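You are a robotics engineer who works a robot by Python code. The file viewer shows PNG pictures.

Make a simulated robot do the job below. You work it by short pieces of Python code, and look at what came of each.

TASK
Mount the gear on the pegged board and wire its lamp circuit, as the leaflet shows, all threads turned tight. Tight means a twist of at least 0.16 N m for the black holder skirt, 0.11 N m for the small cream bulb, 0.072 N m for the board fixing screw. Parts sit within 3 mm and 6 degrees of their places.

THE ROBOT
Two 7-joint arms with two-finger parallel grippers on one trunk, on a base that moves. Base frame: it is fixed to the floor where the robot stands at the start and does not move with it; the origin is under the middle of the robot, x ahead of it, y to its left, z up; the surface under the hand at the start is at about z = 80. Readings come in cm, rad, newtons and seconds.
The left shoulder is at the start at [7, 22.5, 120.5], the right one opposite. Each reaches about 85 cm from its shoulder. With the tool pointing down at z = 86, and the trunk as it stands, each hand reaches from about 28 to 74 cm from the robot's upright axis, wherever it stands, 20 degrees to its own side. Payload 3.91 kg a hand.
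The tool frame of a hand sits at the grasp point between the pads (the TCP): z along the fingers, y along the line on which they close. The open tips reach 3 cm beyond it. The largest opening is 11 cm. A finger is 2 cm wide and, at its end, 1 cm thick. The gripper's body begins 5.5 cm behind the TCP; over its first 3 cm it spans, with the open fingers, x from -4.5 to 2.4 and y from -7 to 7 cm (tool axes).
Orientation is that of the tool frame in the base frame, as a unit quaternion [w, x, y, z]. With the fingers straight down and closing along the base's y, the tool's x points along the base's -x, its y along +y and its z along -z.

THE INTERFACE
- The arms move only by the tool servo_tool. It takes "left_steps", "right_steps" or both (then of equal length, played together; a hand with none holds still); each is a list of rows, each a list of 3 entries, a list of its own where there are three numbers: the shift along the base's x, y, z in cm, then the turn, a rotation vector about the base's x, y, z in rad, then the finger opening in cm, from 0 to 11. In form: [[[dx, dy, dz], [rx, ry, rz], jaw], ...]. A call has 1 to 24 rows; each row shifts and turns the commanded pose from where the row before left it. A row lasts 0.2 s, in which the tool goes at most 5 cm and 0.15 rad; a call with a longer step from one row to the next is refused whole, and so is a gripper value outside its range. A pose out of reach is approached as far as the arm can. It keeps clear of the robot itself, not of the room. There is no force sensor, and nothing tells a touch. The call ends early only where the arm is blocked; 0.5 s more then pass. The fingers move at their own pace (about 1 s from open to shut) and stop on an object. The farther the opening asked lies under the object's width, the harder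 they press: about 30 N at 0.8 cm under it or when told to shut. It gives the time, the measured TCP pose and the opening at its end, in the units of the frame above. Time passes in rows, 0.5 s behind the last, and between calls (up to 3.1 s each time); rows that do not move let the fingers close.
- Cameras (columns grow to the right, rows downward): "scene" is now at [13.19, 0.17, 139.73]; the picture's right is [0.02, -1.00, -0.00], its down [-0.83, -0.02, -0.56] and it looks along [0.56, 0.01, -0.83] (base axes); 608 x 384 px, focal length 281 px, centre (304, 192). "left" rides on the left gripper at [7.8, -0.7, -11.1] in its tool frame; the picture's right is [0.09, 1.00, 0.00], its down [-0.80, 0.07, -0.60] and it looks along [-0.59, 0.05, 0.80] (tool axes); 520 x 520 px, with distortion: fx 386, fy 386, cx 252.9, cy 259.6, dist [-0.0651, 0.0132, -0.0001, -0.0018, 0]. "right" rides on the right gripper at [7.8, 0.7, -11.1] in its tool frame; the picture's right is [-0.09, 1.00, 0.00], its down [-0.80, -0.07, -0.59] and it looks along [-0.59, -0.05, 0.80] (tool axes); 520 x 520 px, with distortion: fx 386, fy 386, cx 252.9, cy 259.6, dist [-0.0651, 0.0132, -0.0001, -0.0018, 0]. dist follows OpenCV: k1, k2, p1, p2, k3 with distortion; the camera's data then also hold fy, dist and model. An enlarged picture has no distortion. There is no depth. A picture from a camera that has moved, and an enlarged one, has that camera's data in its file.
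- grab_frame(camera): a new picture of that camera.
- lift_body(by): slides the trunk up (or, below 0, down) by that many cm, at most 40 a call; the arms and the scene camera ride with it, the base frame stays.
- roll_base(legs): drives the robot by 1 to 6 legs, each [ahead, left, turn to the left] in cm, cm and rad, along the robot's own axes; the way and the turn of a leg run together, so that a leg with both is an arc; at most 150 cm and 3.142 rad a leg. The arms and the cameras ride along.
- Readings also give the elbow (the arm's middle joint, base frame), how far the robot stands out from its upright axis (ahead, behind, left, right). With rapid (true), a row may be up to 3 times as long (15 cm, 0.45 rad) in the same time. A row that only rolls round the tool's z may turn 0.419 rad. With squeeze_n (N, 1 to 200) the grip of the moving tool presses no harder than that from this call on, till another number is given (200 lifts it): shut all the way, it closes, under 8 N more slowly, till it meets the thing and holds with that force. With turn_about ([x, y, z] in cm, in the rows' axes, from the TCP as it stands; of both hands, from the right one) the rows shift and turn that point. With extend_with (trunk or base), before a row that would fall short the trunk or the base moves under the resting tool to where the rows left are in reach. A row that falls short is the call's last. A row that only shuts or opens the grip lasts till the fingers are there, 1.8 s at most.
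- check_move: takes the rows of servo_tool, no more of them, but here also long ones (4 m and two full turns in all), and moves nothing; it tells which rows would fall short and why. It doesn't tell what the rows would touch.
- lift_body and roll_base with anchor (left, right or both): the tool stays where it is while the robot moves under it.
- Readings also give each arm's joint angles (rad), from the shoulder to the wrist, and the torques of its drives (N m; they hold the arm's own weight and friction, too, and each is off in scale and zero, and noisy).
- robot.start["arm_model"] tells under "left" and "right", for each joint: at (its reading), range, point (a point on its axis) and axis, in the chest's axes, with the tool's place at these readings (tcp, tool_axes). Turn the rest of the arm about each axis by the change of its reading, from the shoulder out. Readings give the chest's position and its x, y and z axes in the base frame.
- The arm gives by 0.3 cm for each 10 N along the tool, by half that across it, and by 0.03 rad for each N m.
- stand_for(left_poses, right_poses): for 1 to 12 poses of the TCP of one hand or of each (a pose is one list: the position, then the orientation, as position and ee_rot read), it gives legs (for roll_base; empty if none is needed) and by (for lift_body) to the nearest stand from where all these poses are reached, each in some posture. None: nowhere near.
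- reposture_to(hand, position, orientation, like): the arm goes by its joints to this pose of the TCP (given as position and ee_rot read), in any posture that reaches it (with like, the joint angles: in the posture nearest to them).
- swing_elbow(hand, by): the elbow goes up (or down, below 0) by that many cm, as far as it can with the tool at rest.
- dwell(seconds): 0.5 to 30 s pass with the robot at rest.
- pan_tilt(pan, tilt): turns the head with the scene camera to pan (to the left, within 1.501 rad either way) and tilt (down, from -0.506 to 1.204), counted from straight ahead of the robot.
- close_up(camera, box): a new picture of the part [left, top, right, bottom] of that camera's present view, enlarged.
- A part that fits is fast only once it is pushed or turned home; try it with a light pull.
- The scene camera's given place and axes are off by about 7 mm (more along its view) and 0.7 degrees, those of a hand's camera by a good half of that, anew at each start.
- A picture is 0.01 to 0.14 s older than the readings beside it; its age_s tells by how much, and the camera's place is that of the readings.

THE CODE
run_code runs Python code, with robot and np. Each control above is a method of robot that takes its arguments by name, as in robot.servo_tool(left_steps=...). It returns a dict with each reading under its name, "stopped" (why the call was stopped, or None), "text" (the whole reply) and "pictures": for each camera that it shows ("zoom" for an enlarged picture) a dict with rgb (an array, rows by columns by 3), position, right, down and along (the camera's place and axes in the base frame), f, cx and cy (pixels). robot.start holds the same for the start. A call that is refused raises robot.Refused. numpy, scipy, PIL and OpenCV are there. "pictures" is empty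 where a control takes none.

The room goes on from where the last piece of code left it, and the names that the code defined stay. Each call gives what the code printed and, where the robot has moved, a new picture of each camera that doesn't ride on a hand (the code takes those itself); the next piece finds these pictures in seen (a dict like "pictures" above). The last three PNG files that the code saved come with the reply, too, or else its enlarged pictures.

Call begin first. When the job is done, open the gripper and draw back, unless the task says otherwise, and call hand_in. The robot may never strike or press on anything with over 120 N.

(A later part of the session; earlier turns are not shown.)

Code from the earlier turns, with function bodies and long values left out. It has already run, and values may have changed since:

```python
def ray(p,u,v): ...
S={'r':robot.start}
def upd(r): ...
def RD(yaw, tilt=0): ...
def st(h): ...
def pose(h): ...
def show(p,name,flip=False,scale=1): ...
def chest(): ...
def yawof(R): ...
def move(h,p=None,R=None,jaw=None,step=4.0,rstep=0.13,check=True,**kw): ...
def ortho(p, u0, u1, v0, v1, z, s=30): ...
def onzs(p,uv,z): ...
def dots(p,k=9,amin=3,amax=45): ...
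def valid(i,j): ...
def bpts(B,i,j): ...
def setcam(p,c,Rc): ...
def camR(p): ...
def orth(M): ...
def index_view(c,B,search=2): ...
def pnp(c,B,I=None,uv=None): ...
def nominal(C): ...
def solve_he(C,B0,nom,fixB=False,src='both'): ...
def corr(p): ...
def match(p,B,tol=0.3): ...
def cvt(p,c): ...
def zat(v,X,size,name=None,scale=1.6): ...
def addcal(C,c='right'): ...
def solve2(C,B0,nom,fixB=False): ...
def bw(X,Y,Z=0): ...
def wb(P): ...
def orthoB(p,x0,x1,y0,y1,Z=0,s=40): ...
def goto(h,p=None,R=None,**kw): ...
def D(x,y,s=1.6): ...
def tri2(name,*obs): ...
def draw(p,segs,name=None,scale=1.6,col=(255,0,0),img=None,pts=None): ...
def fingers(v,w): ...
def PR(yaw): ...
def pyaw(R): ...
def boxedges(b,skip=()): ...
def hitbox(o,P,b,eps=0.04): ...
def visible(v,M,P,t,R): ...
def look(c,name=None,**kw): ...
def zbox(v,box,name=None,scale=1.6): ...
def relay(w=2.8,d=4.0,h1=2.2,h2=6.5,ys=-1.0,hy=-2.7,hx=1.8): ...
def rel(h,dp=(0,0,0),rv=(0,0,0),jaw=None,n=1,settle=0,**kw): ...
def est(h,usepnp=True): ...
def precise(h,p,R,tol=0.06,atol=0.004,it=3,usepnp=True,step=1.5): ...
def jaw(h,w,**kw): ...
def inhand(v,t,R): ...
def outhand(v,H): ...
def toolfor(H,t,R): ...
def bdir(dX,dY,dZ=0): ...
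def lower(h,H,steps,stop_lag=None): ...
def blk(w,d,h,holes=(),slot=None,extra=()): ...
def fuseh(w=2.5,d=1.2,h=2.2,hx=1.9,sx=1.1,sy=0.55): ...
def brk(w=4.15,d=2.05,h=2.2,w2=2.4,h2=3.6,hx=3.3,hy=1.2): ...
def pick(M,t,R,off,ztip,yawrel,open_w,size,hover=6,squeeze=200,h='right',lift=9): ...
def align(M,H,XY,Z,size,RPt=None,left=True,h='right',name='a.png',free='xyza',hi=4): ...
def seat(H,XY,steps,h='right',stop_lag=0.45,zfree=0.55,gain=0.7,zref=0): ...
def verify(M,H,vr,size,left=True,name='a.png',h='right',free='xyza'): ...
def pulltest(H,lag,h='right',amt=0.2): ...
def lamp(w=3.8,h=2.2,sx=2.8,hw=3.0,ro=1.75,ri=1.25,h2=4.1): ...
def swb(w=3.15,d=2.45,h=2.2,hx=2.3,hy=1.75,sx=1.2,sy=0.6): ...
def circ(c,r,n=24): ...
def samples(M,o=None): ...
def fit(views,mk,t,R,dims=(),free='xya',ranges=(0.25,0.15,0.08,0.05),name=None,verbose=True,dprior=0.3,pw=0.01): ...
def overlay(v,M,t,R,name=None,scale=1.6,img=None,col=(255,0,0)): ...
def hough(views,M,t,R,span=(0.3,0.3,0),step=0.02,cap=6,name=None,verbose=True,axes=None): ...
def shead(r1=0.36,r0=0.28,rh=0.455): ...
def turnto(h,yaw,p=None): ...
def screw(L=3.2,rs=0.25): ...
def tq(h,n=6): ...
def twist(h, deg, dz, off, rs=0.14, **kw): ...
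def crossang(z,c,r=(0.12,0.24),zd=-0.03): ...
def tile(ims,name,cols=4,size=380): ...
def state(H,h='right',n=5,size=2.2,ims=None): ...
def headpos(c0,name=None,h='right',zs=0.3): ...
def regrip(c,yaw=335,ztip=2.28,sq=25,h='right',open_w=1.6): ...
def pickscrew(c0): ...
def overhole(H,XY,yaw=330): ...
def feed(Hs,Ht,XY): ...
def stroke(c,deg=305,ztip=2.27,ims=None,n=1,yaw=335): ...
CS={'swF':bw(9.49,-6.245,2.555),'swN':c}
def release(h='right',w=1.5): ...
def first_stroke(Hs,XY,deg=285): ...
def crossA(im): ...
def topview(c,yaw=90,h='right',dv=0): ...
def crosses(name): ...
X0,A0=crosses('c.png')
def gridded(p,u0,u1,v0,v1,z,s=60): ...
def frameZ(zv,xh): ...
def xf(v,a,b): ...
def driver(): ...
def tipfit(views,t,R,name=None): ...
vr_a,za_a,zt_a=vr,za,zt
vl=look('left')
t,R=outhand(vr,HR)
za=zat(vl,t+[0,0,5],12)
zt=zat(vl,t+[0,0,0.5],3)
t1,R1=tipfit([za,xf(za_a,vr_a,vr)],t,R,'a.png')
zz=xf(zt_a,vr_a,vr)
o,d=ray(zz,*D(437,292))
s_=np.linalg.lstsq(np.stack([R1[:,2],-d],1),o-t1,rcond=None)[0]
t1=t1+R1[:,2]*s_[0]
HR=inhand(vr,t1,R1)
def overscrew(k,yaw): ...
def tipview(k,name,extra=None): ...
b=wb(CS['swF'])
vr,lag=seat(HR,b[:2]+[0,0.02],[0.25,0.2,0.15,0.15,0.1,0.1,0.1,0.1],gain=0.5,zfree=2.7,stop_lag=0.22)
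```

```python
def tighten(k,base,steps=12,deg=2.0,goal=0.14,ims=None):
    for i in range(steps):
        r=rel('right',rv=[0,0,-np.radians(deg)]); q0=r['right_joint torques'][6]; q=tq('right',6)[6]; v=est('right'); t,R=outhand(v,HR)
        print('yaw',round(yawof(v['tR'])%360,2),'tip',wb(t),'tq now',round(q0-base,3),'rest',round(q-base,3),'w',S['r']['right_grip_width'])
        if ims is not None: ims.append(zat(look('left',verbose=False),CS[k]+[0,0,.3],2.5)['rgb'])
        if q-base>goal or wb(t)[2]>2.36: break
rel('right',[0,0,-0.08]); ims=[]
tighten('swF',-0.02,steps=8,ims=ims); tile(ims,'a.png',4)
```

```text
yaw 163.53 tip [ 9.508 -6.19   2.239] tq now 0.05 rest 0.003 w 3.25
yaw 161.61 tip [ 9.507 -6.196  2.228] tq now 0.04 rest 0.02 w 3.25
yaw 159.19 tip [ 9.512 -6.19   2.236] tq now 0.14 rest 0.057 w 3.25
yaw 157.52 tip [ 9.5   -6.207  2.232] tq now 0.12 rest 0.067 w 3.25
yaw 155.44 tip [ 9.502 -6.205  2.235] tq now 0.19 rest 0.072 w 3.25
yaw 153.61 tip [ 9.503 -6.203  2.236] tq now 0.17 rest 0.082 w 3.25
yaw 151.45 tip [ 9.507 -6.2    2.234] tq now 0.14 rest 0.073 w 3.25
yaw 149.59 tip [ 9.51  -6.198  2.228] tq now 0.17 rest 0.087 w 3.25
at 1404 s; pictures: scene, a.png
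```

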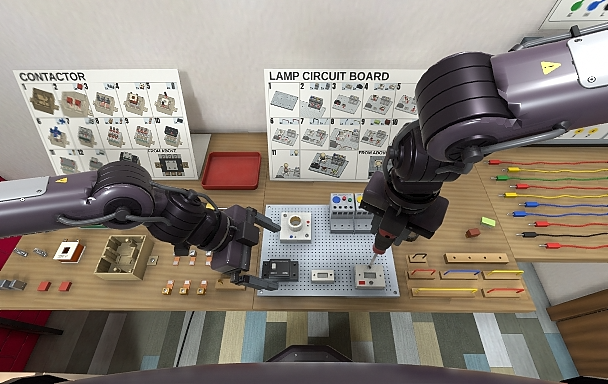

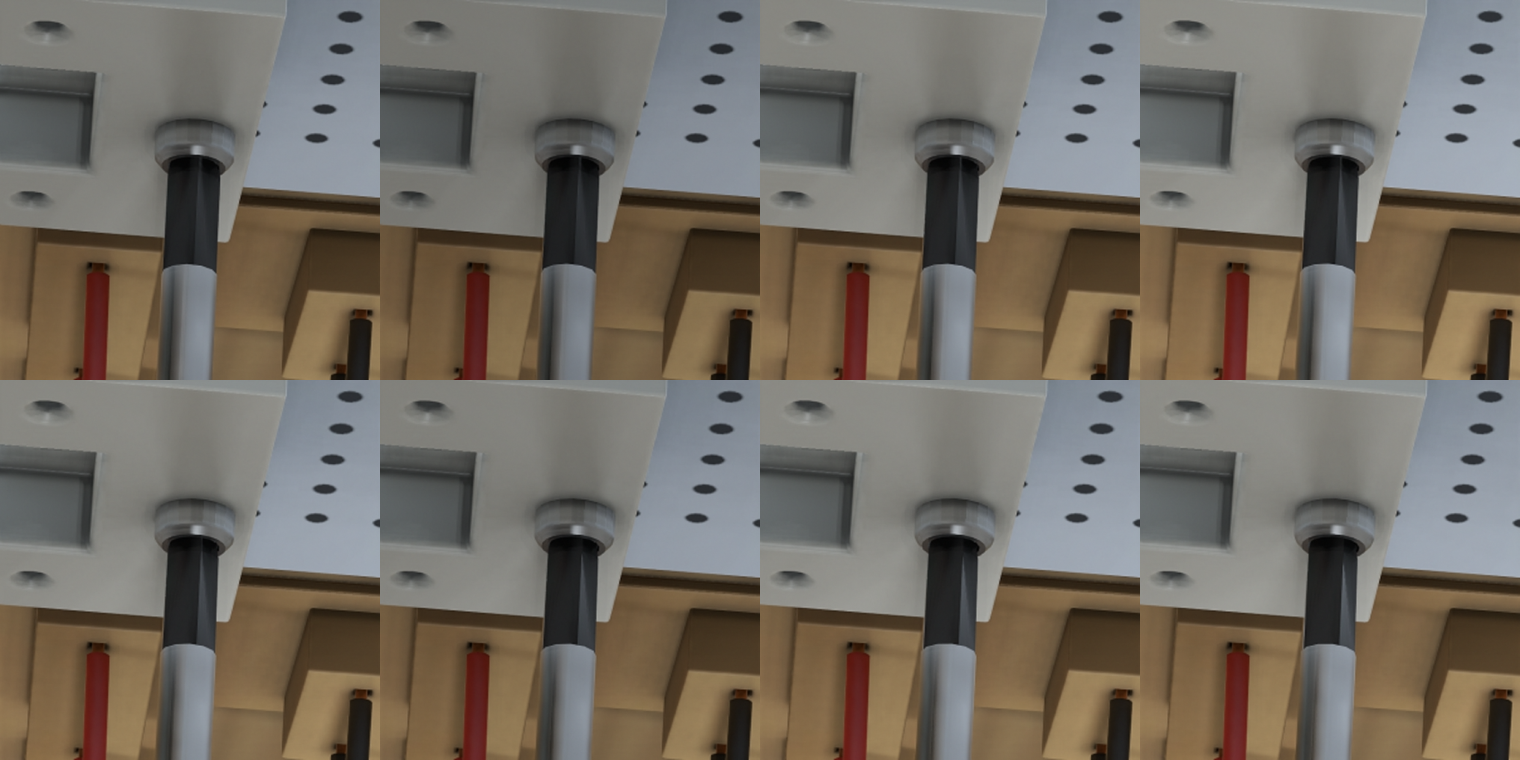

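```python
ims=[]
tighten('swF',-0.02,steps=8,deg=3,ims=ims,goal=0.13); tile(ims,'a.png',4)
```

```text
yaw 146.36 tip [ 9.514 -6.198  2.229] tq now 0.19 rest 0.097 w 3.25
yaw 143.54 tip [ 9.516 -6.197  2.227] tq now 0.19 rest 0.072 w 3.25
yaw 140.44 tip [ 9.522 -6.196  2.225] tq now 0.17 rest 0.085 w 3.25
yaw 137.64 tip [ 9.523 -6.199  2.215] tq now 0.17 rest 0.065 w 3.25
yaw 134.55 tip [ 9.525 -6.2    2.222] tq now 0.18 rest 0.06 w 3.25
yaw 131.74 tip [ 9.525 -6.205  2.219] tq now 0.2 rest 0.092 w 3.25
yaw 128.36 tip [ 9.526 -6.207  2.218] tq now 0.18 rest 0.077 w 3.25
yaw 125.45 tip [ 9.516 -6.214  2.22 ] tq now 0.18 rest 0.085 w 3.25
at 1434 s; pictures: scene, a.png
```

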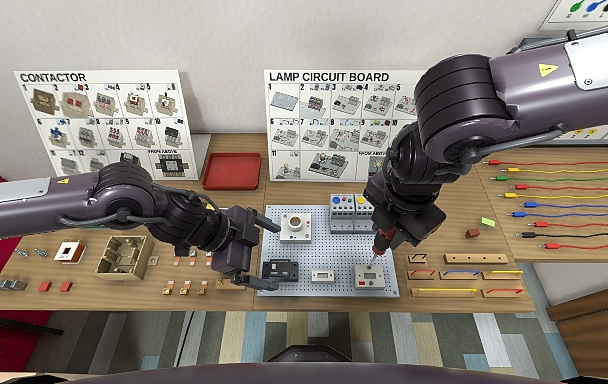

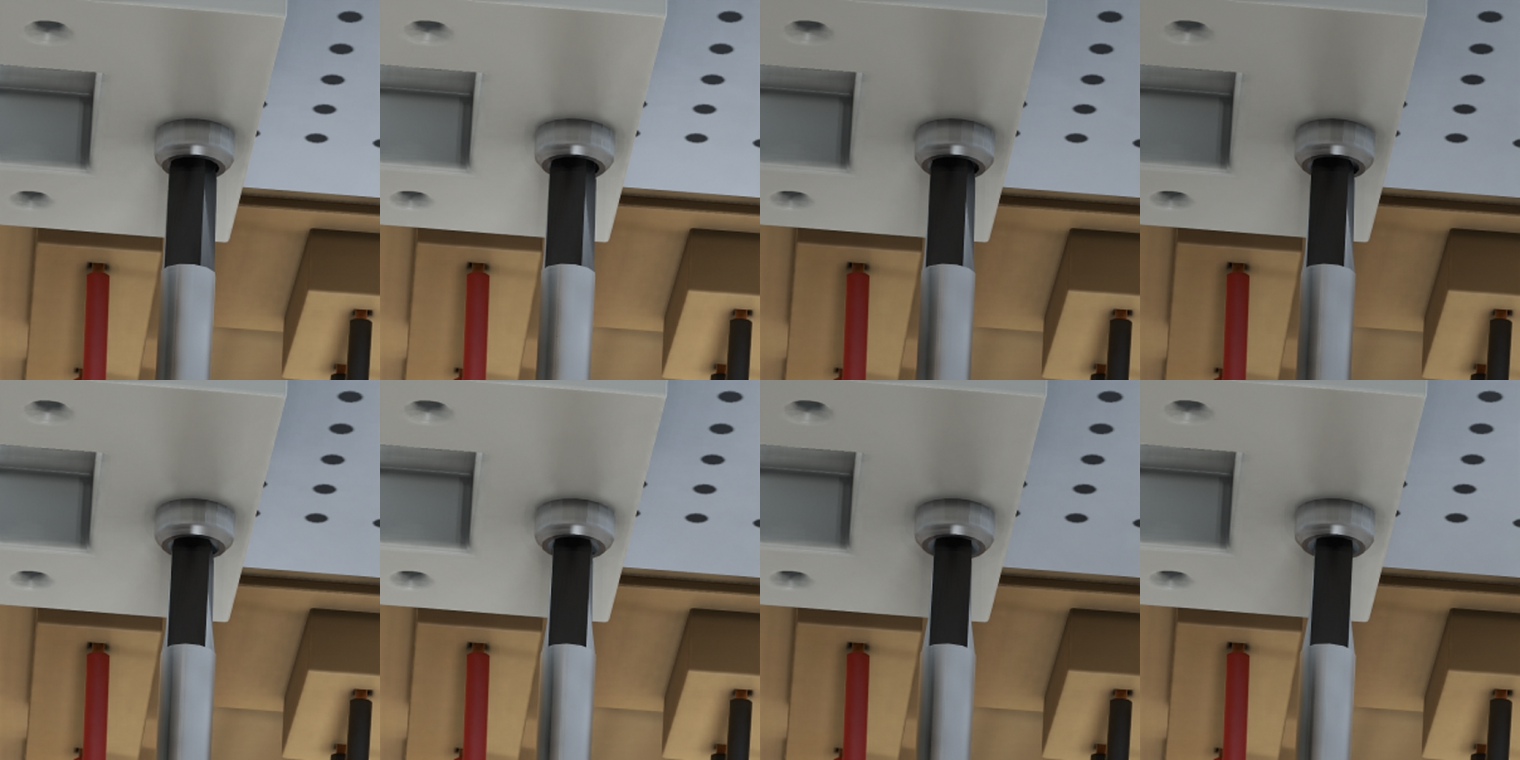

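```python
vr=lower('right',HR,[0.1,0.1])
tighten('swF',-0.03,steps=4,deg=3,goal=0.16)
rel('right',[0,0,1.5],n=4); upd(robot.dwell(seconds=0.5)); print('free',tq('right',12))
def crossnow(k,name=None):
    v=look('right',verbose=False); z=zat(v,CS[k],2.5); b=wb(CS[k]); im=orthoB(z,b[0]-.6,b[0]+.6,b[1]-.6,b[1]+.6,b[2],s=316); print(k,'cross',crossA(im),'was',A0[k]); return im
rel('right',[-2,0,1.5],n=2,settle=2); tile([X0['swF'],crossnow('swF')],'a.png',2)
```

```text
cmd 2.12 at [ 9.514 -6.214  2.219] yaw -53.91 up [-0.004  0.001] lag 0.1 pnp True w 3.25 tq [9.3, -0.29, 3.53, -0.16]
cmd 2.02 at [ 9.513 -6.215  2.216] yaw -53.92 up [-0.004  0.002] lag 0.2 pnp True w 3.25 tq [8.67, -1.28, 3.24, 0.1]
yaw 122.66 tip [ 9.508 -6.216  2.225] tq now 0.21 rest 0.115 w 3.25
yaw 119.63 tip [ 9.5   -6.216  2.213] tq now 0.21 rest 0.122 w 3.25
yaw 116.53 tip [ 9.475 -6.223  2.222] tq now 0.24 rest 0.075 w 3.25
yaw 113.82 tip [ 9.472 -6.221  2.224] tq now 0.26 rest 0.113 w 3.25
free [12.054 -0.324  5.93  -0.66   0.121  0.048 -0.018]
swF cross 37 was 86
at 1458 s; pictures: scene, a.png
```

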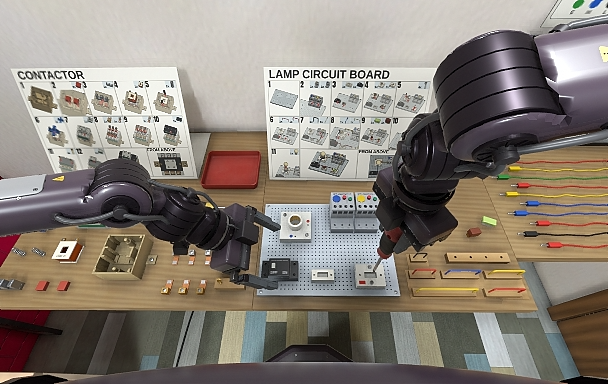

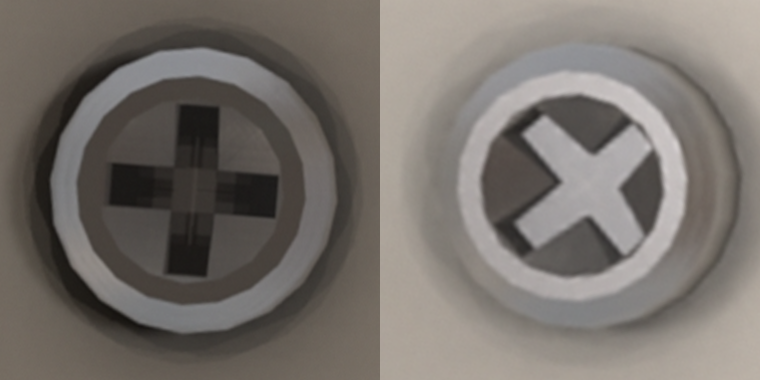

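```python
def engage(k,yaw):
    v=overscrew(k,yaw); a=tipview(k,'a.png'); b=wb(CS[k])
    vr,lag=seat(HR,b[:2]+[0,0.02],[0.25,0.2,0.15,0.15,0.1,0.1,0.1,0.1,0.1],gain=0.5,zfree=2.7,stop_lag=0.25)
    a2=tipview(k,'a.png'); show(np.vstack([np.hstack(a),np.hstack(a2)]),'a.png'); z=wb(outhand(vr,HR)[0])[2]; return z
z=engage('swN',181.3); print(z)
```

```text
right precise err [-0.064  0.077 -0.058] [-0.003 -0.004 -0.002] pnp True it 2
tip [ 9.467 -9.746  3.072] yaw -178.6250395938326
cmd 2.82 at [ 9.419 -9.732  2.792] yaw 2.01 up [ 0.004 -0.006] lag -0.03 pnp True w 3.25 tq [10.99, -0.7, 5.35, -0.5]
cmd 2.62 at [ 9.516 -9.751  2.575] yaw 2.04 up [ 0.003 -0.006] lag -0.05 pnp True w 3.25 tq [10.8, -0.18, 5.12, -0.85]
cmd 2.47 at [ 9.479 -9.746  2.491] yaw 2.02 up [ 0.004 -0.007] lag 0.02 pnp True w 3.25 tq [10.77, -0.92, 5.22, -0.93]
cmd 2.32 at [ 9.473 -9.759  2.296] yaw 2.02 up [ 0.003 -0.006] lag -0.03 pnp True w 3.25 tq [10.53, -0.85, 5.46, -0.48]
cmd 2.22 at [ 9.49  -9.759  2.235] yaw 2.03 up [ 0.002 -0.007] lag 0.01 pnp True w 3.25 tq [10.79, -0.19, 5.2, -0.41]
cmd 2.12 at [ 9.49  -9.76   2.229] yaw 2.01 up [ 0.002 -0.006] lag 0.11 pnp True w 3.25 tq [10.25, -1.02, 5.04, -0.5]
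cmd 2.02 at [ 9.489 -9.759  2.23 ] yaw 2.04 up [ 0.002 -0.007] lag 0.21 pnp True w 3.25 tq [9.98, -0.56, 4.19, -0.22]
cmd 1.92 at [ 9.49  -9.757  2.226] yaw 2.04 up [ 0.003 -0.004] lag 0.3 pnp True w 3.25 tq [7.97, -0.55, 2.89, -0.09]
2.2258674834548056
at 1469 s; pictures: scene, a.png
```

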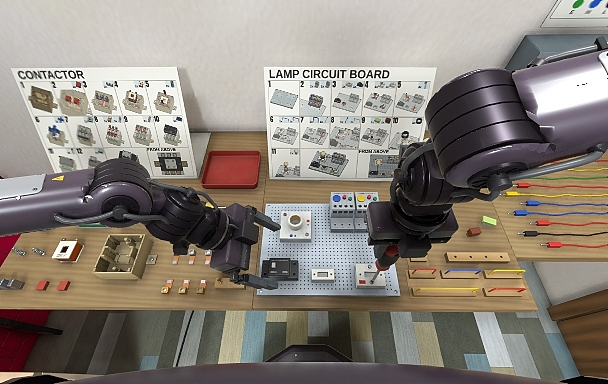

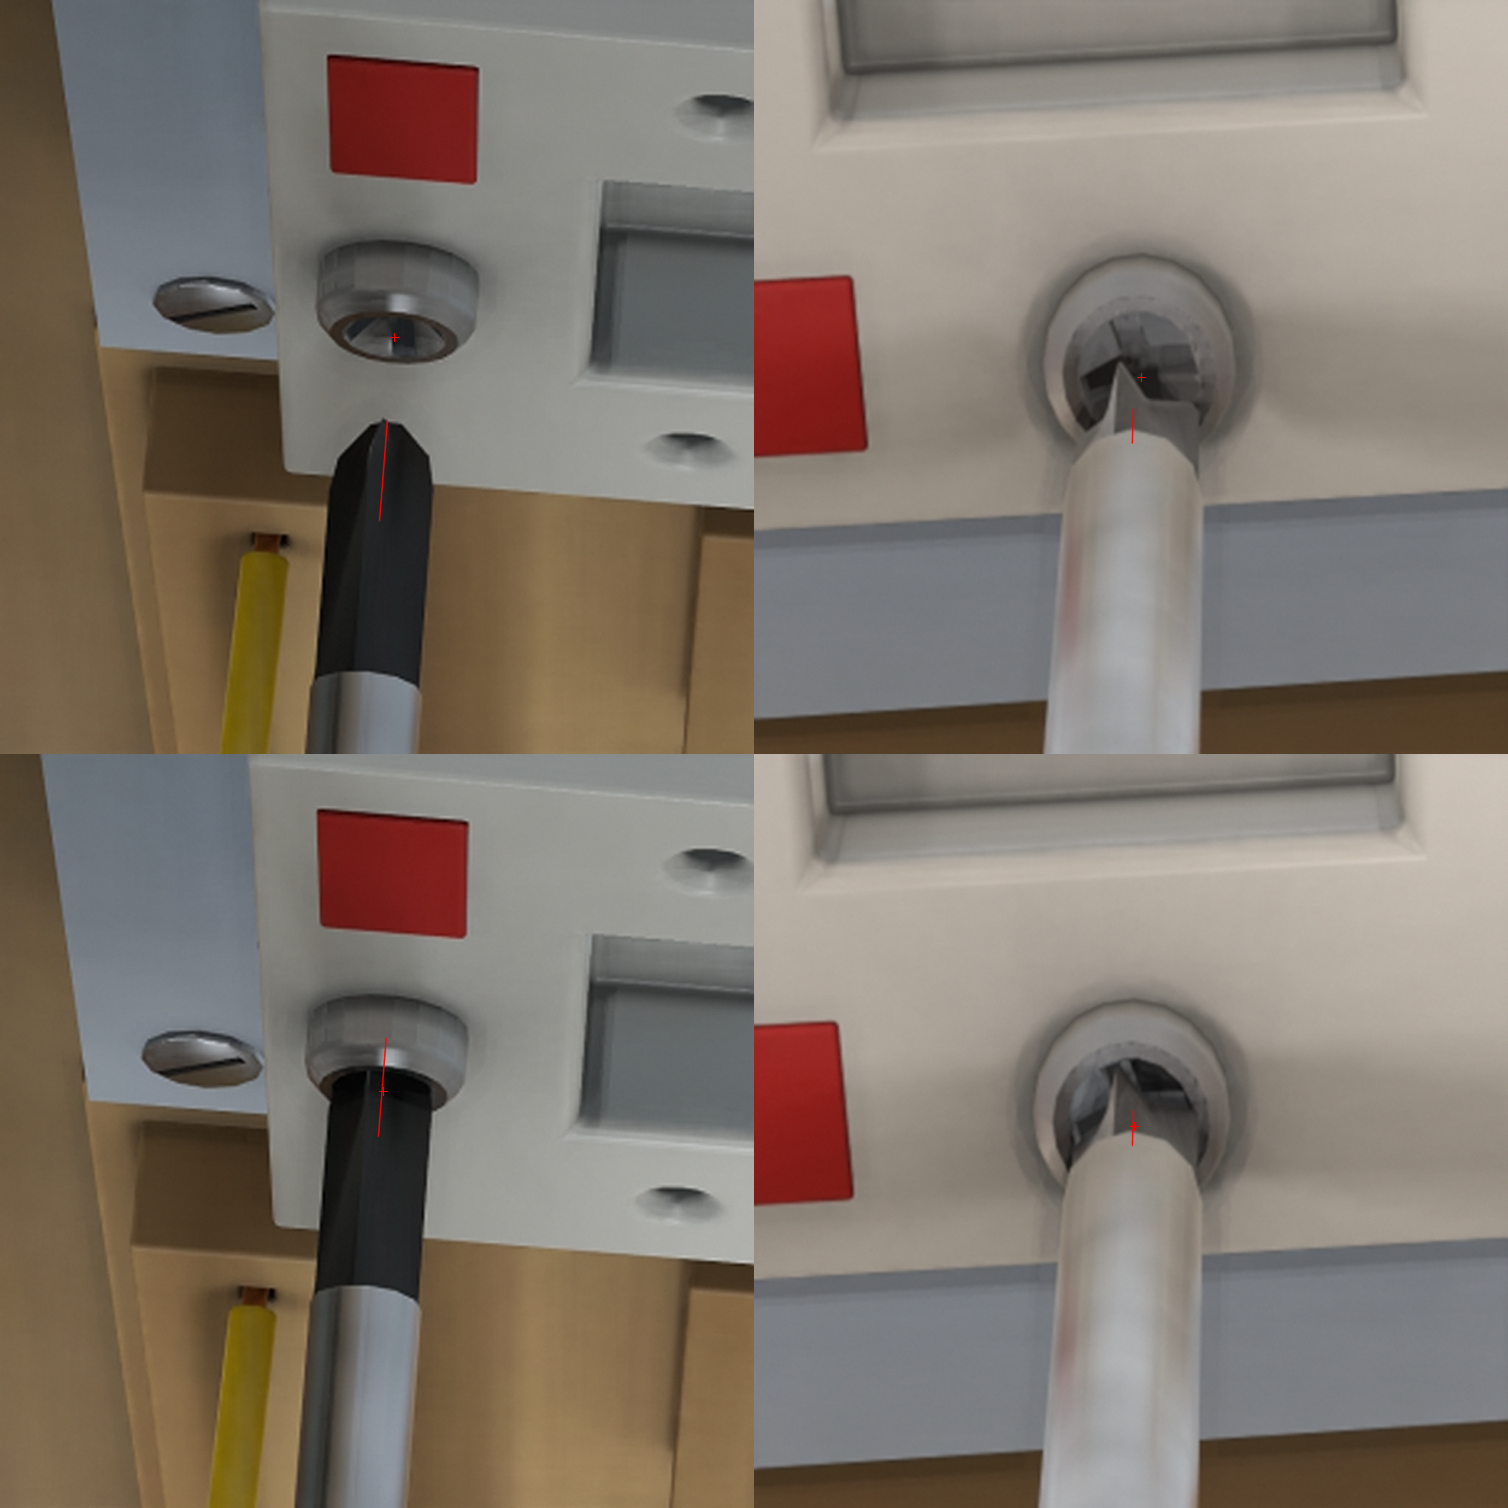

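```python
print('base',tq('right',10)[6])
tighten('swN',-0.02,steps=10,deg=3,goal=0.13)
```

```text
base -0.018
yaw 178.76 tip [ 9.472 -9.707  2.234] tq now 0.08 rest 0.027 w 3.25
yaw 175.78 tip [ 9.475 -9.713  2.228] tq now 0.04 rest 0.023 w 3.25
yaw 172.54 tip [ 9.479 -9.706  2.225] tq now 0.12 rest 0.053 w 3.25
yaw 169.66 tip [ 9.484 -9.698  2.225] tq now 0.15 rest 0.047 w 3.25
yaw 166.66 tip [ 9.485 -9.696  2.226] tq now 0.12 rest 0.037 w 3.24
yaw 163.69 tip [ 9.49  -9.686  2.227] tq now 0.12 rest 0.05 w 3.24
yaw 160.6 tip [ 9.497 -9.684  2.217] tq now 0.12 rest 0.052 w 3.24
yaw 157.68 tip [ 9.497 -9.687  2.219] tq now 0.13 rest 0.048 w 3.24
yaw 154.75 tip [ 9.497 -9.687  2.212] tq now 0.11 rest 0.053 w 3.24
yaw 151.89 tip [ 9.506 -9.677  2.219] tq now 0.13 rest 0.053 w 3.24
at 1510 s; pictures: scene
```

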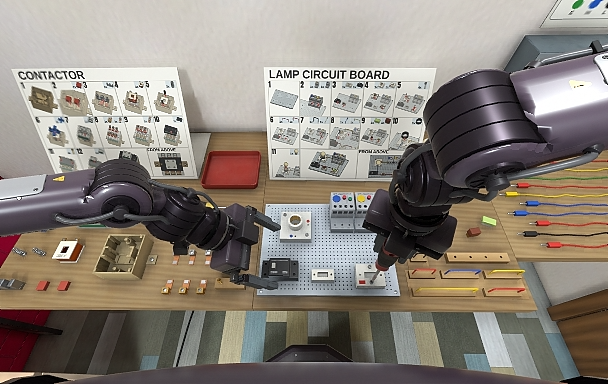

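```python
ims=[]
tighten('swN',-0.02,steps=8,deg=3,goal=0.11,ims=ims); tile(ims,'a.png',4)
```

```text
yaw 148.78 tip [ 9.511 -9.676  2.217] tq now 0.12 rest 0.077 w 3.24
yaw 145.75 tip [ 9.519 -9.672  2.217] tq now 0.18 rest 0.1 w 3.24
yaw 142.89 tip [ 9.529 -9.667  2.216] tq now 0.2 rest 0.08 w 3.24
yaw 139.58 tip [ 9.531 -9.67   2.209] tq now 0.13 rest 0.035 w 3.24
yaw 136.66 tip [ 9.53  -9.672  2.217] tq now 0.18 rest 0.068 w 3.24
yaw 133.46 tip [ 9.523 -9.677  2.22 ] tq now 0.14 rest 0.043 w 3.24
yaw 130.65 tip [ 9.509 -9.683  2.21 ] tq now 0.08 rest 0.053 w 3.24
yaw 127.75 tip [ 9.505 -9.687  2.208] tq now 0.18 rest 0.06 w 3.24
at 1539 s; pictures: scene, a.png
```

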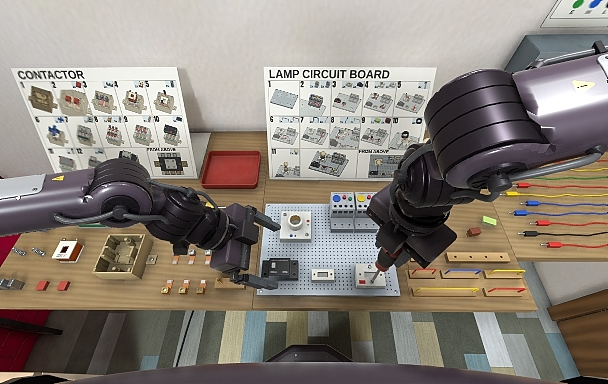

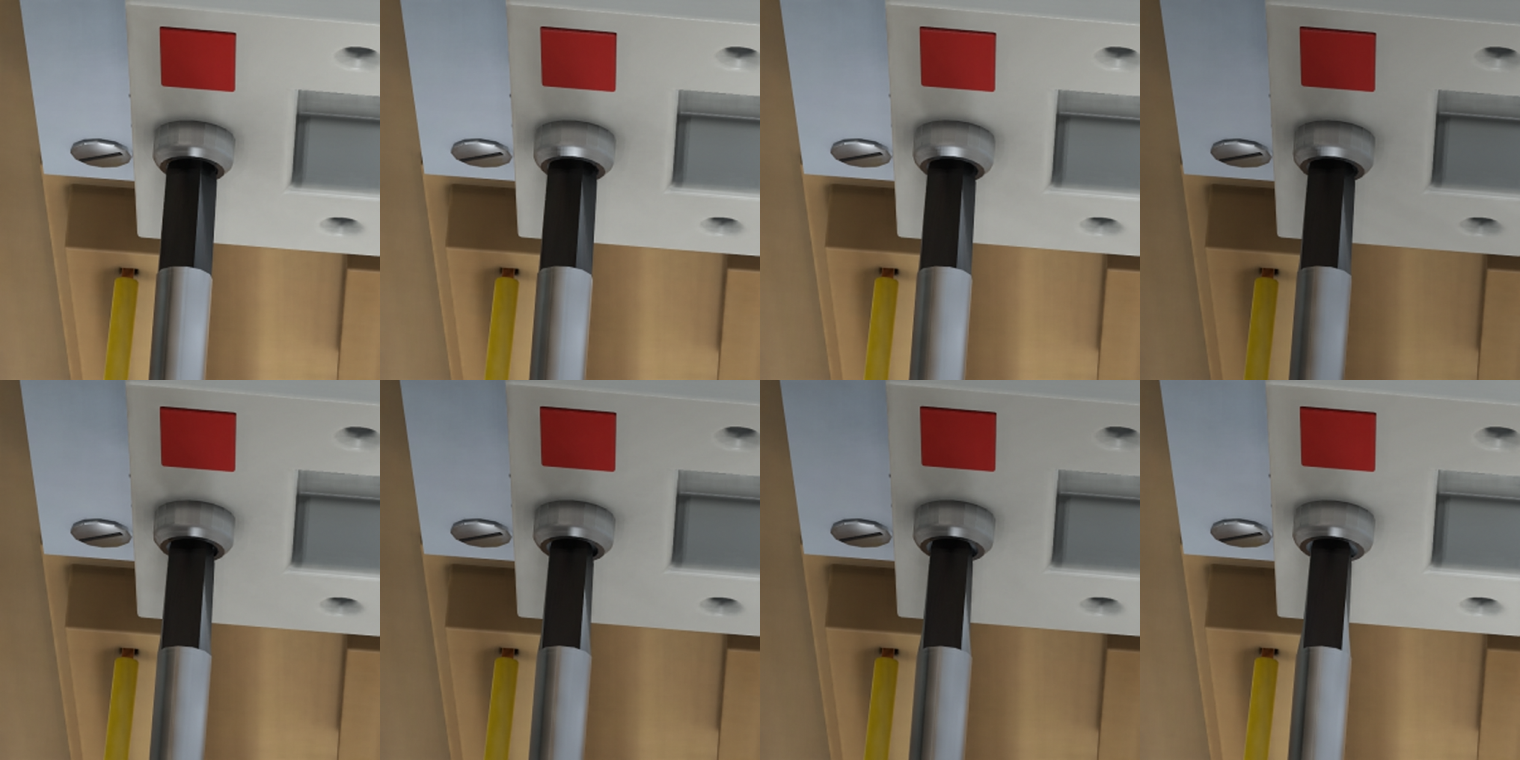

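```python
vr=lower('right',HR,[0.1])
tighten('swN',-0.02,steps=8,deg=4,goal=0.115)
```

```text
cmd 2.11 at [ 9.505 -9.687  2.208] yaw -51.59 up [-0.003 -0.001] lag 0.1 pnp True w 3.24 tq [8.7, -0.4, 3.12, 0.1]
yaw 123.83 tip [ 9.51  -9.687  2.205] tq now 0.23 rest 0.065 w 3.24
yaw 119.87 tip [ 9.512 -9.684  2.201] tq now 0.16 rest 0.077 w 3.24
yaw 116.15 tip [ 9.52  -9.683  2.201] tq now 0.2 rest 0.145 w 3.24
at 1551 s; pictures: scene
```

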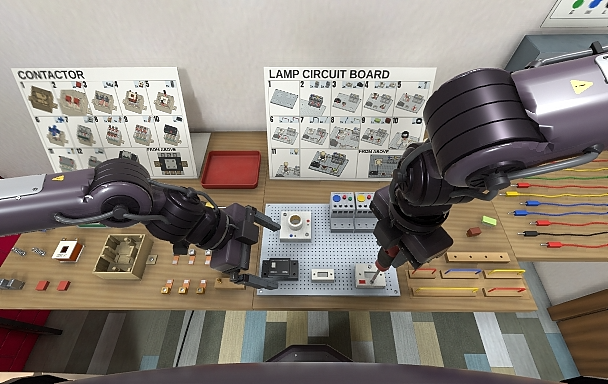

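```python
rel('right',[0,0,1.5],n=4); rel('right',[-1,-1,1.5],n=2,settle=2); tile([X0['swN'],crossnow('swN')],'b.png',2)
move('left',[50,62,96],RD(-90,36))
z=engage('lpN',187.3); print(z)
```

```text
swN cross 40 was 12
right precise err [-0.011  0.021 -0.036] [-0.     0.     0.003] pnp True it 2
tip [-4.816  1.707  3.007] yaw -172.82743391035203
cmd 2.76 at [-4.824  1.702  2.818] yaw 7.82 up [-0.001 -0.003] lag 0.06 pnp True w 3.24 tq [14.85, 3.21, 6.27, -2.28]
cmd 2.56 at [-4.833  1.719  2.619] yaw 7.81 up [-0.001 -0.003] lag 0.06 pnp True w 3.24 tq [14.75, 3.1, 6.04, -2.35]
cmd 2.41 at [-4.754  1.716  2.455] yaw 7.82 up [-0.001 -0.003] lag 0.05 pnp True w 3.24 tq [14.71, 3.79, 6.06, -2.19]
cmd 2.26 at [-4.817  1.742  2.318] yaw 7.79 up [-0.004 -0.005] lag 0.06 pnp True w 3.24 tq [14.56, 3.7, 6.19, -1.86]
cmd 2.16 at [-4.818  1.742  2.221] yaw 7.82 up [-0.002 -0.004] lag 0.06 pnp True w 3.24 tq [14.98, 3.27, 6.13, -2.07]
cmd 2.06 at [-4.822  1.74   2.216] yaw 7.79 up [-0.005 -0.003] lag 0.16 pnp True w 3.24 tq [14.55, 2.66, 5.65, -1.67]
cmd 1.96 at [-4.822  1.739  2.22 ] yaw 7.83 up [-0.004 -0.002] lag 0.26 pnp True w 3.24 tq [13.18, 2.69, 4.87, -1.17]
2.2200589771200323
at 1565 s; pictures: scene, b.png, a.png
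```

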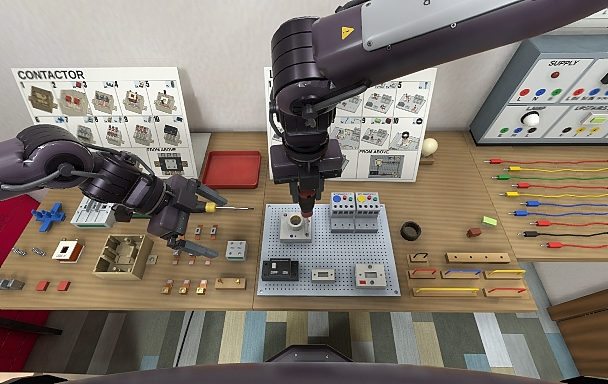

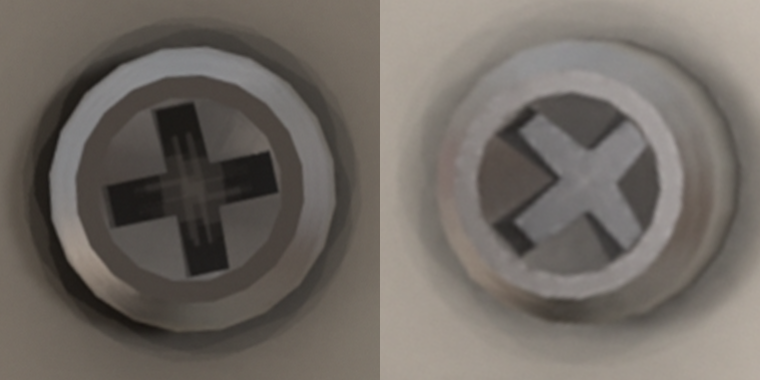

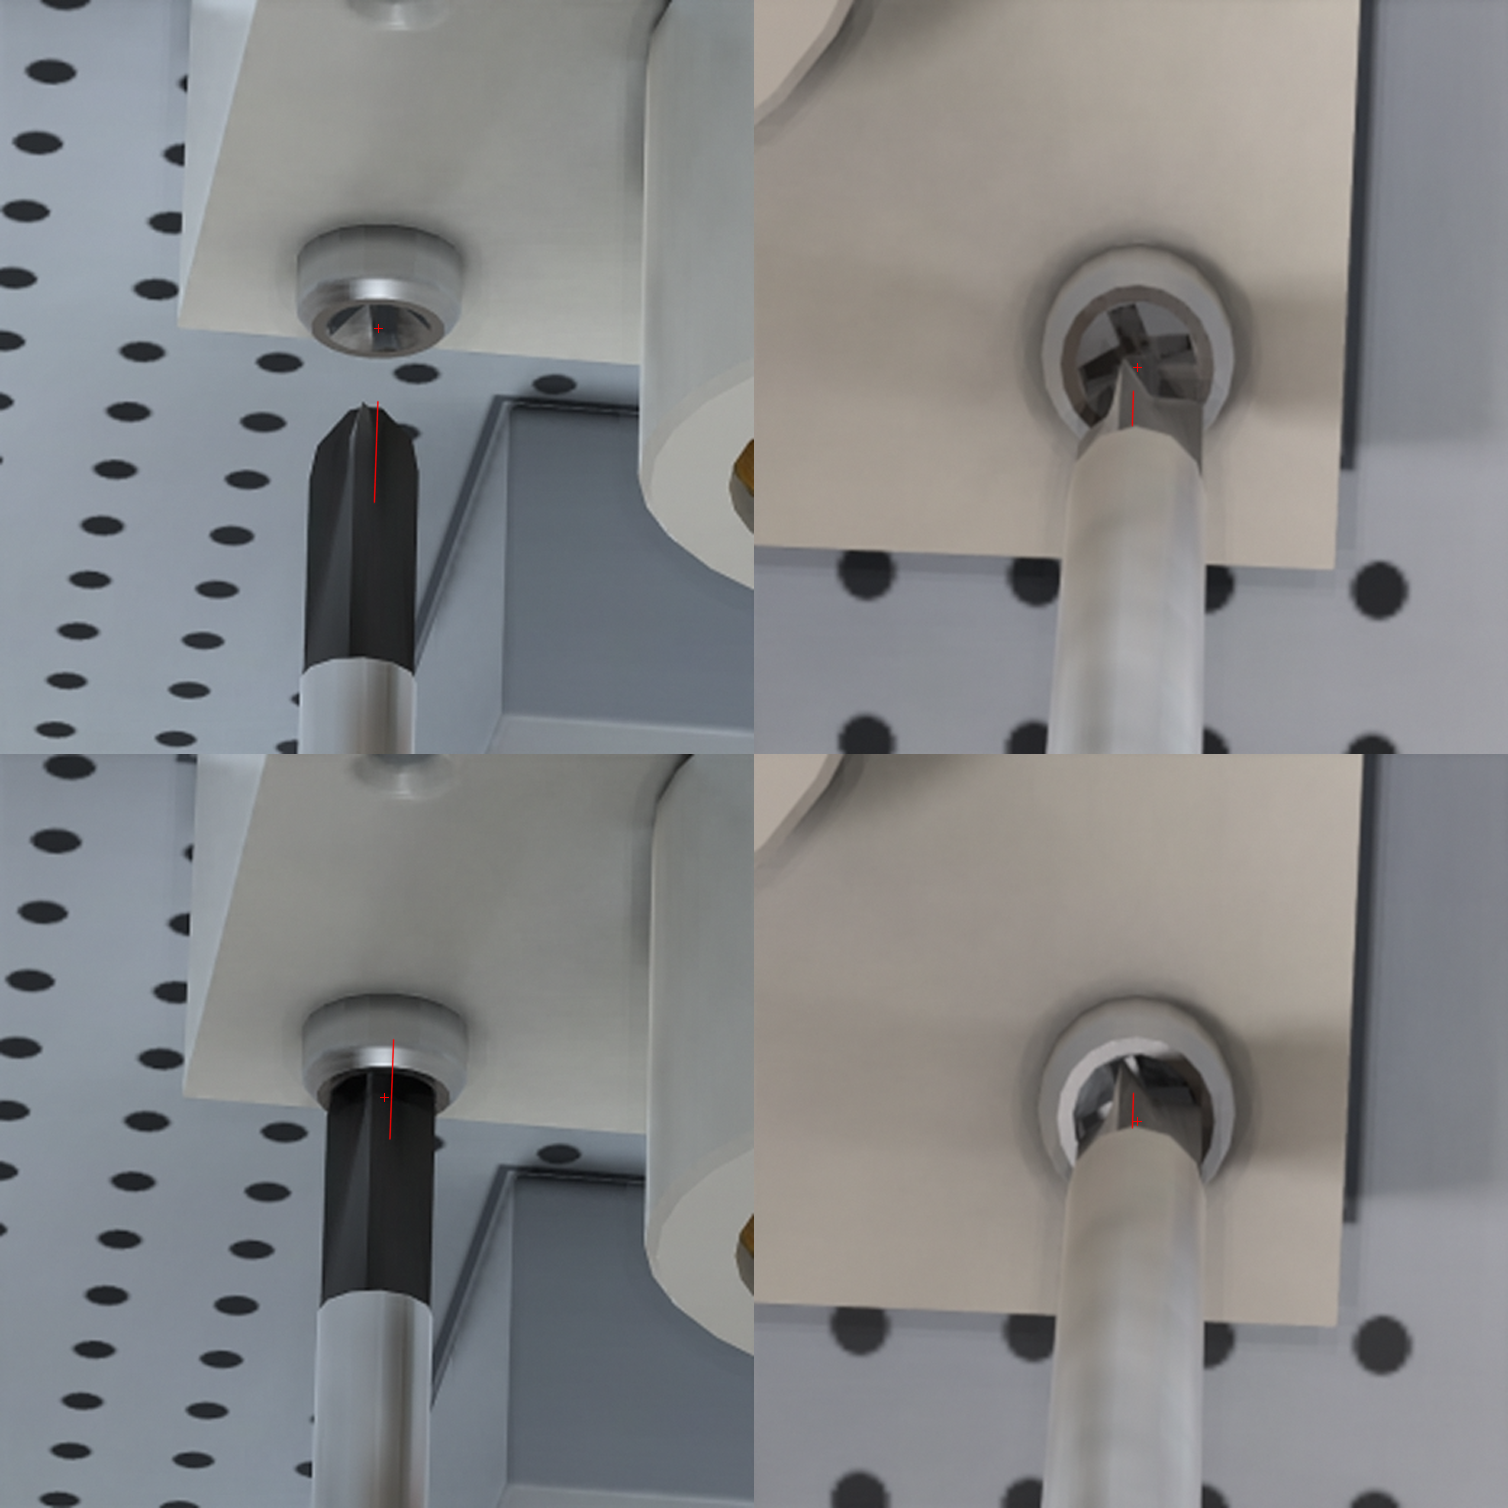

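```python
vr=lower('right',HR,[0.12]); base=tq('right',10)[6]; print('base',base)
tighten('lpN',-0.02,steps=14,deg=5,goal=0.11)
```

```text
cmd 2.1 at [-4.822  1.737  2.22 ] yaw 7.8 up [-0.006 -0.001] lag 0.12 pnp True w 3.24 tq [12.48, 1.97, 4.6, -1.06]
base -0.016
yaw 182.72 tip [-4.847  1.694  2.217] tq now 0.09 rest 0.013 w 3.24
yaw 177.41 tip [-4.846  1.695  2.218] tq now 0.05 rest -0.008 w 3.24
yaw 172.35 tip [-4.85   1.688  2.221] tq now 0.1 rest 0.012 w 3.24
yaw 167.61 tip [-4.858  1.68   2.216] tq now 0.07 rest 0.02 w 3.24
yaw 162.66 tip [-4.85   1.694  2.217] tq now 0.09 rest 0.04 w 3.24
yaw 157.6 tip [-4.854  1.694  2.211] tq now 0.09 rest 0.02 w 3.24
yaw 152.6 tip [-4.85   1.696  2.212] tq now 0.12 rest 0.04 w 3.24
yaw 147.55 tip [-4.85   1.702  2.209] tq now 0.16 rest 0.04 w 3.24
yaw 142.53 tip [-4.848  1.705  2.205] tq now 0.14 rest 0.05 w 3.24
yaw 137.61 tip [-4.856  1.702  2.21 ] tq now 0.15 rest 0.055 w 3.24
yaw 132.74 tip [-4.851  1.708  2.212] tq now 0.18 rest 0.067 w 3.24
yaw 127.69 tip [-4.845  1.714  2.214] tq now 0.13 rest 0.063 w 3.24
yaw 122.55 tip [-4.849  1.715  2.217] tq now 0.15 rest 0.05 w 3.24
yaw 117.73 tip [-4.84   1.72   2.211] tq now 0.2 rest 0.083 w 3.24
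at 1623 s; pictures: scene
```

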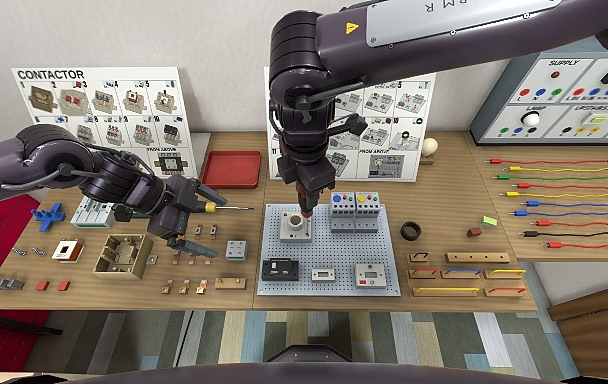

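```python
tighten('lpN',-0.02,steps=7,deg=5,goal=0.12)
```

```text
yaw 112.66 tip [-4.845  1.718  2.21 ] tq now 0.23 rest 0.098 w 3.24
yaw 107.68 tip [-4.849  1.723  2.206] tq now 0.19 rest 0.097 w 3.24
yaw 102.46 tip [-4.837  1.726  2.199] tq now 0.22 rest 0.113 w 3.24
yaw 97.63 tip [-4.83   1.728  2.195] tq now 0.24 rest 0.082 w 3.24
yaw 92.79 tip [-4.842  1.733  2.198] tq now 0.24 rest 0.098 w 3.24
yaw 87.69 tip [-4.834  1.734  2.202] tq now 0.2 rest 0.107 w 3.24
yaw 82.45 tip [-4.841  1.742  2.2  ] tq now 0.24 rest 0.102 w 3.24
at 1649 s; pictures: scene
```

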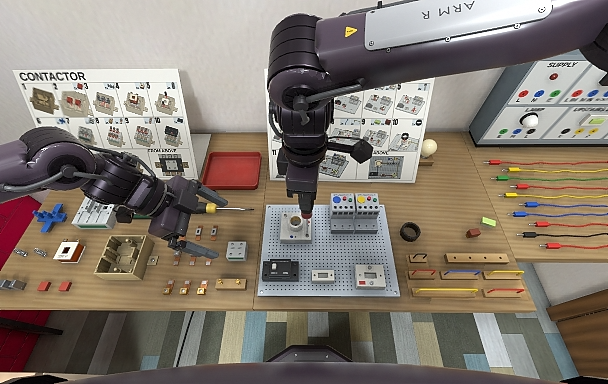

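```python
rel('right',[0,0,1.5],n=4); rel('right',[-1,-1,1.5],n=2,settle=2); tile([X0['lpN'],crossnow('lpN')],'b.png',2)
v=look('right','c.png'); t,R=outhand(v,HR); zt=zat(look('left'),t+[0,0,.5],3); draw(zt,[[t,t+R[:,2]*1.3]],'a.png'); print(t,zt['position'])
```

```text
lpN cross 6 was 18
pnp n 239 rms 0.1 d [ 0.02  -0.028  0.026  0.     0.001 -0.001]
right tool [ 51.759  41.014 106.059] yaw 82.36 z [-0.    -0.003 -1.   ] w 3.24
pnp n 211 rms 0.1 d [-0.008 -0.022 -0.031 -0.001 -0.001  0.001]
left tool [49.964 62.04  95.859] yaw -90.01 z [ 0.    -0.587 -0.809] w 11.0
[51.758 40.989 86.309] [ 49.281  74.22  100.127]
at 1651 s; pictures: scene, b.png, c.png, a.png
```

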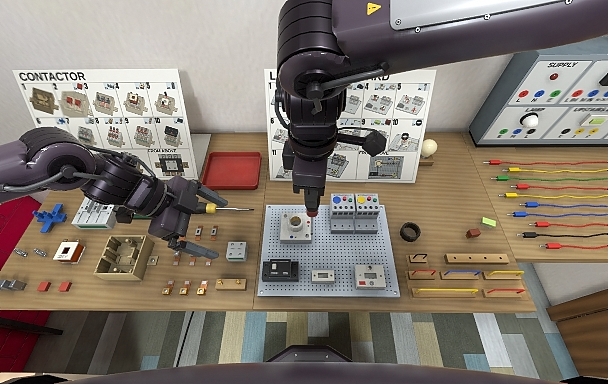

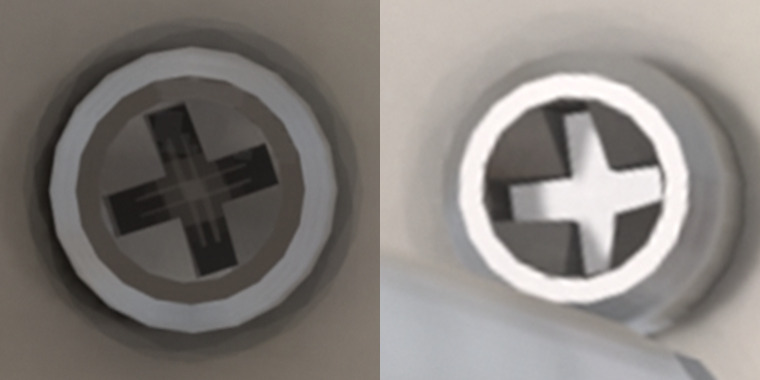

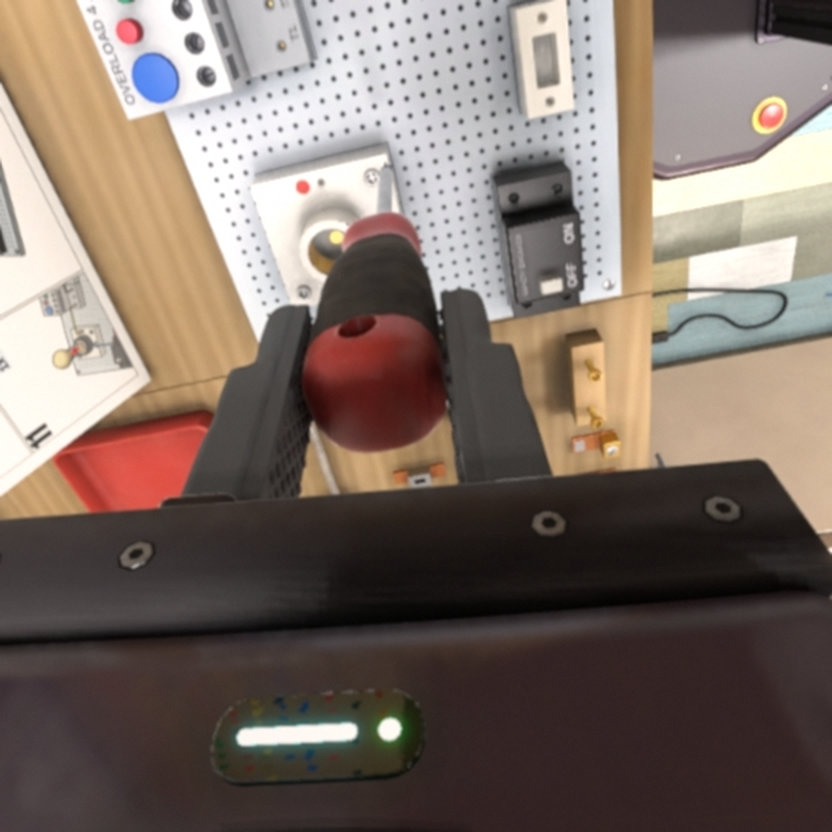

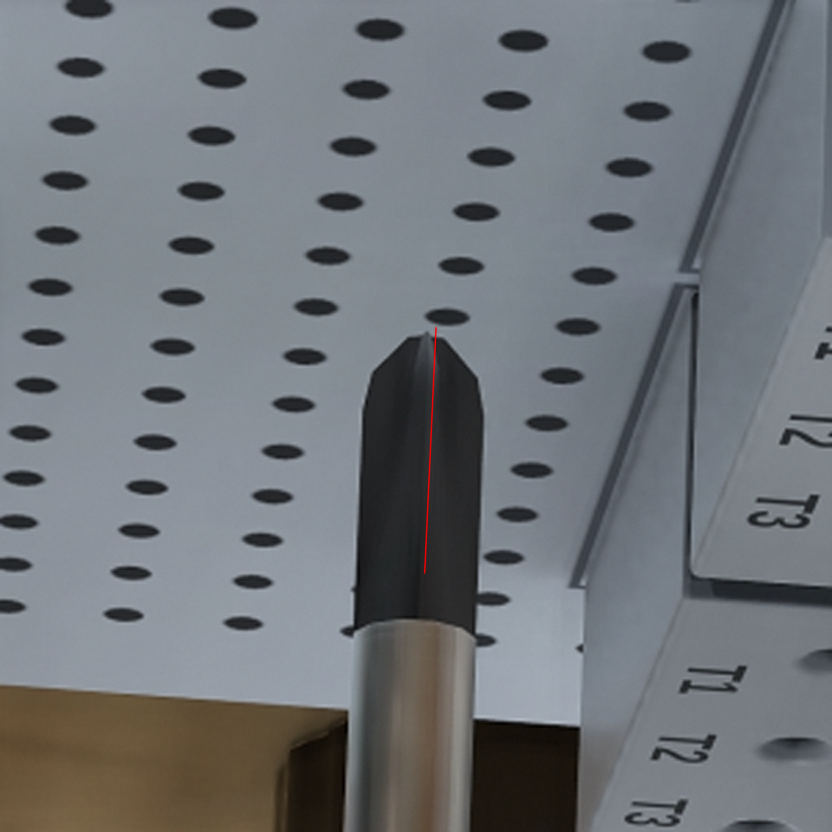

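```python
import inspect
print(st('left')); print(st('right')); print(chest())
print(CS)
```

```text
left t 1651.1 p [49.97 62.03 95.89] z [-0.002 -0.586 -0.81 ] yaw -90.1 w 11.0 q [ 1.51  1.29 -1.88  2.   -0.83  0.32  0.72] tq [11.0, 0.75, 8.46, 2.12, 0.74, 0.31, 0.08]
None
right t 1651.1 p [ 51.72  41.   106.01] z [-0.001 -0.004 -1.   ] yaw 82.4 w 3.24 q [ 1.98  0.24 -1.9   1.81 -1.25  0.33  1.69] tq [15.56, 2.7, 7.13, -1.19, 0.18, 0.03, 0.0]
None
(array([ 10.045,  42.104, 129.09 ]), array([[ 1.   ,  0.006,  0.004],
       [-0.006,  1.   ,  0.001],
       [-0.004, -0.001,  1.   ]]))
{'swF': array([44.683, 27.845, 83.92 ]), 'swN': array([41.183, 27.878, 83.915]), 'lpN': array([52.799, 42.039, 83.93 ]), 'lpF': array([58.466, 47.561, 83.93 ])}
at 1651 s; pictures: none, as the robot has not moved
```

```python
move('left',[55,68,97],RD(-90,35)); st('left')
```

```text
left t 1651.9 p [55.03 68.05 97.1 ] z [-0.001 -0.578 -0.816] yaw -89.9 w 11.0 q [ 1.56  1.25 -1.85  1.75 -0.96  0.47  0.57] tq [12.72, 1.23, 8.64, 1.39, 0.63, 0.33, 0.04]
at 1652 s; pictures: scene
```

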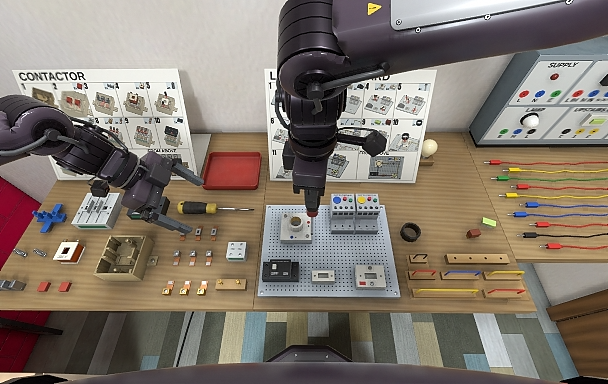

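```python
z=engage('lpF',164.3); print(z)
```

```text
right precise err [-0.054  0.012 -0.033] [ 0.001 -0.001 -0.   ] pnp True it 1
tip [-10.448   7.307   2.929] yaw 164.32145075950191
cmd 2.68 at [-10.361   7.31    2.711] yaw -15.02 up [ 0.001 -0.001] lag 0.03 pnp True w 3.23 tq [16.46, 4.81, 5.28, -3.39]
cmd 2.48 at [-10.379   7.35    2.505] yaw -15.03 up [ 0.001 -0.001] lag 0.03 pnp True w 3.23 tq [16.44, 4.61, 5.12, -3.37]
cmd 2.33 at [-10.404   7.319   2.396] yaw -15.03 up [-0.    -0.001] lag 0.07 pnp True w 3.23 tq [16.37, 4.26, 5.15, -3.14]
cmd 2.18 at [-10.421   7.273   2.21 ] yaw -15.03 up [ 0.003 -0.001] lag 0.03 pnp True w 3.23 tq [16.26, 4.31, 4.86, -3.58]
cmd 2.08 at [-10.422   7.276   2.212] yaw -15.02 up [ 0.003 -0.003] lag 0.13 pnp True w 3.23 tq [15.55, 5.0, 4.72, -2.87]
cmd 1.98 at [-10.42    7.279   2.21 ] yaw -15.04 up [ 0.002 -0.002] lag 0.23 pnp True w 3.23 tq [15.07, 3.98, 3.96, -2.59]
cmd 1.88 at [-10.419   7.281   2.212] yaw -15.05 up [ 0.003 -0.001] lag 0.33 pnp True w 3.23 tq [13.85, 3.86, 3.82, -2.19]
2.2115784800531766
at 1663 s; pictures: scene, a.png
```

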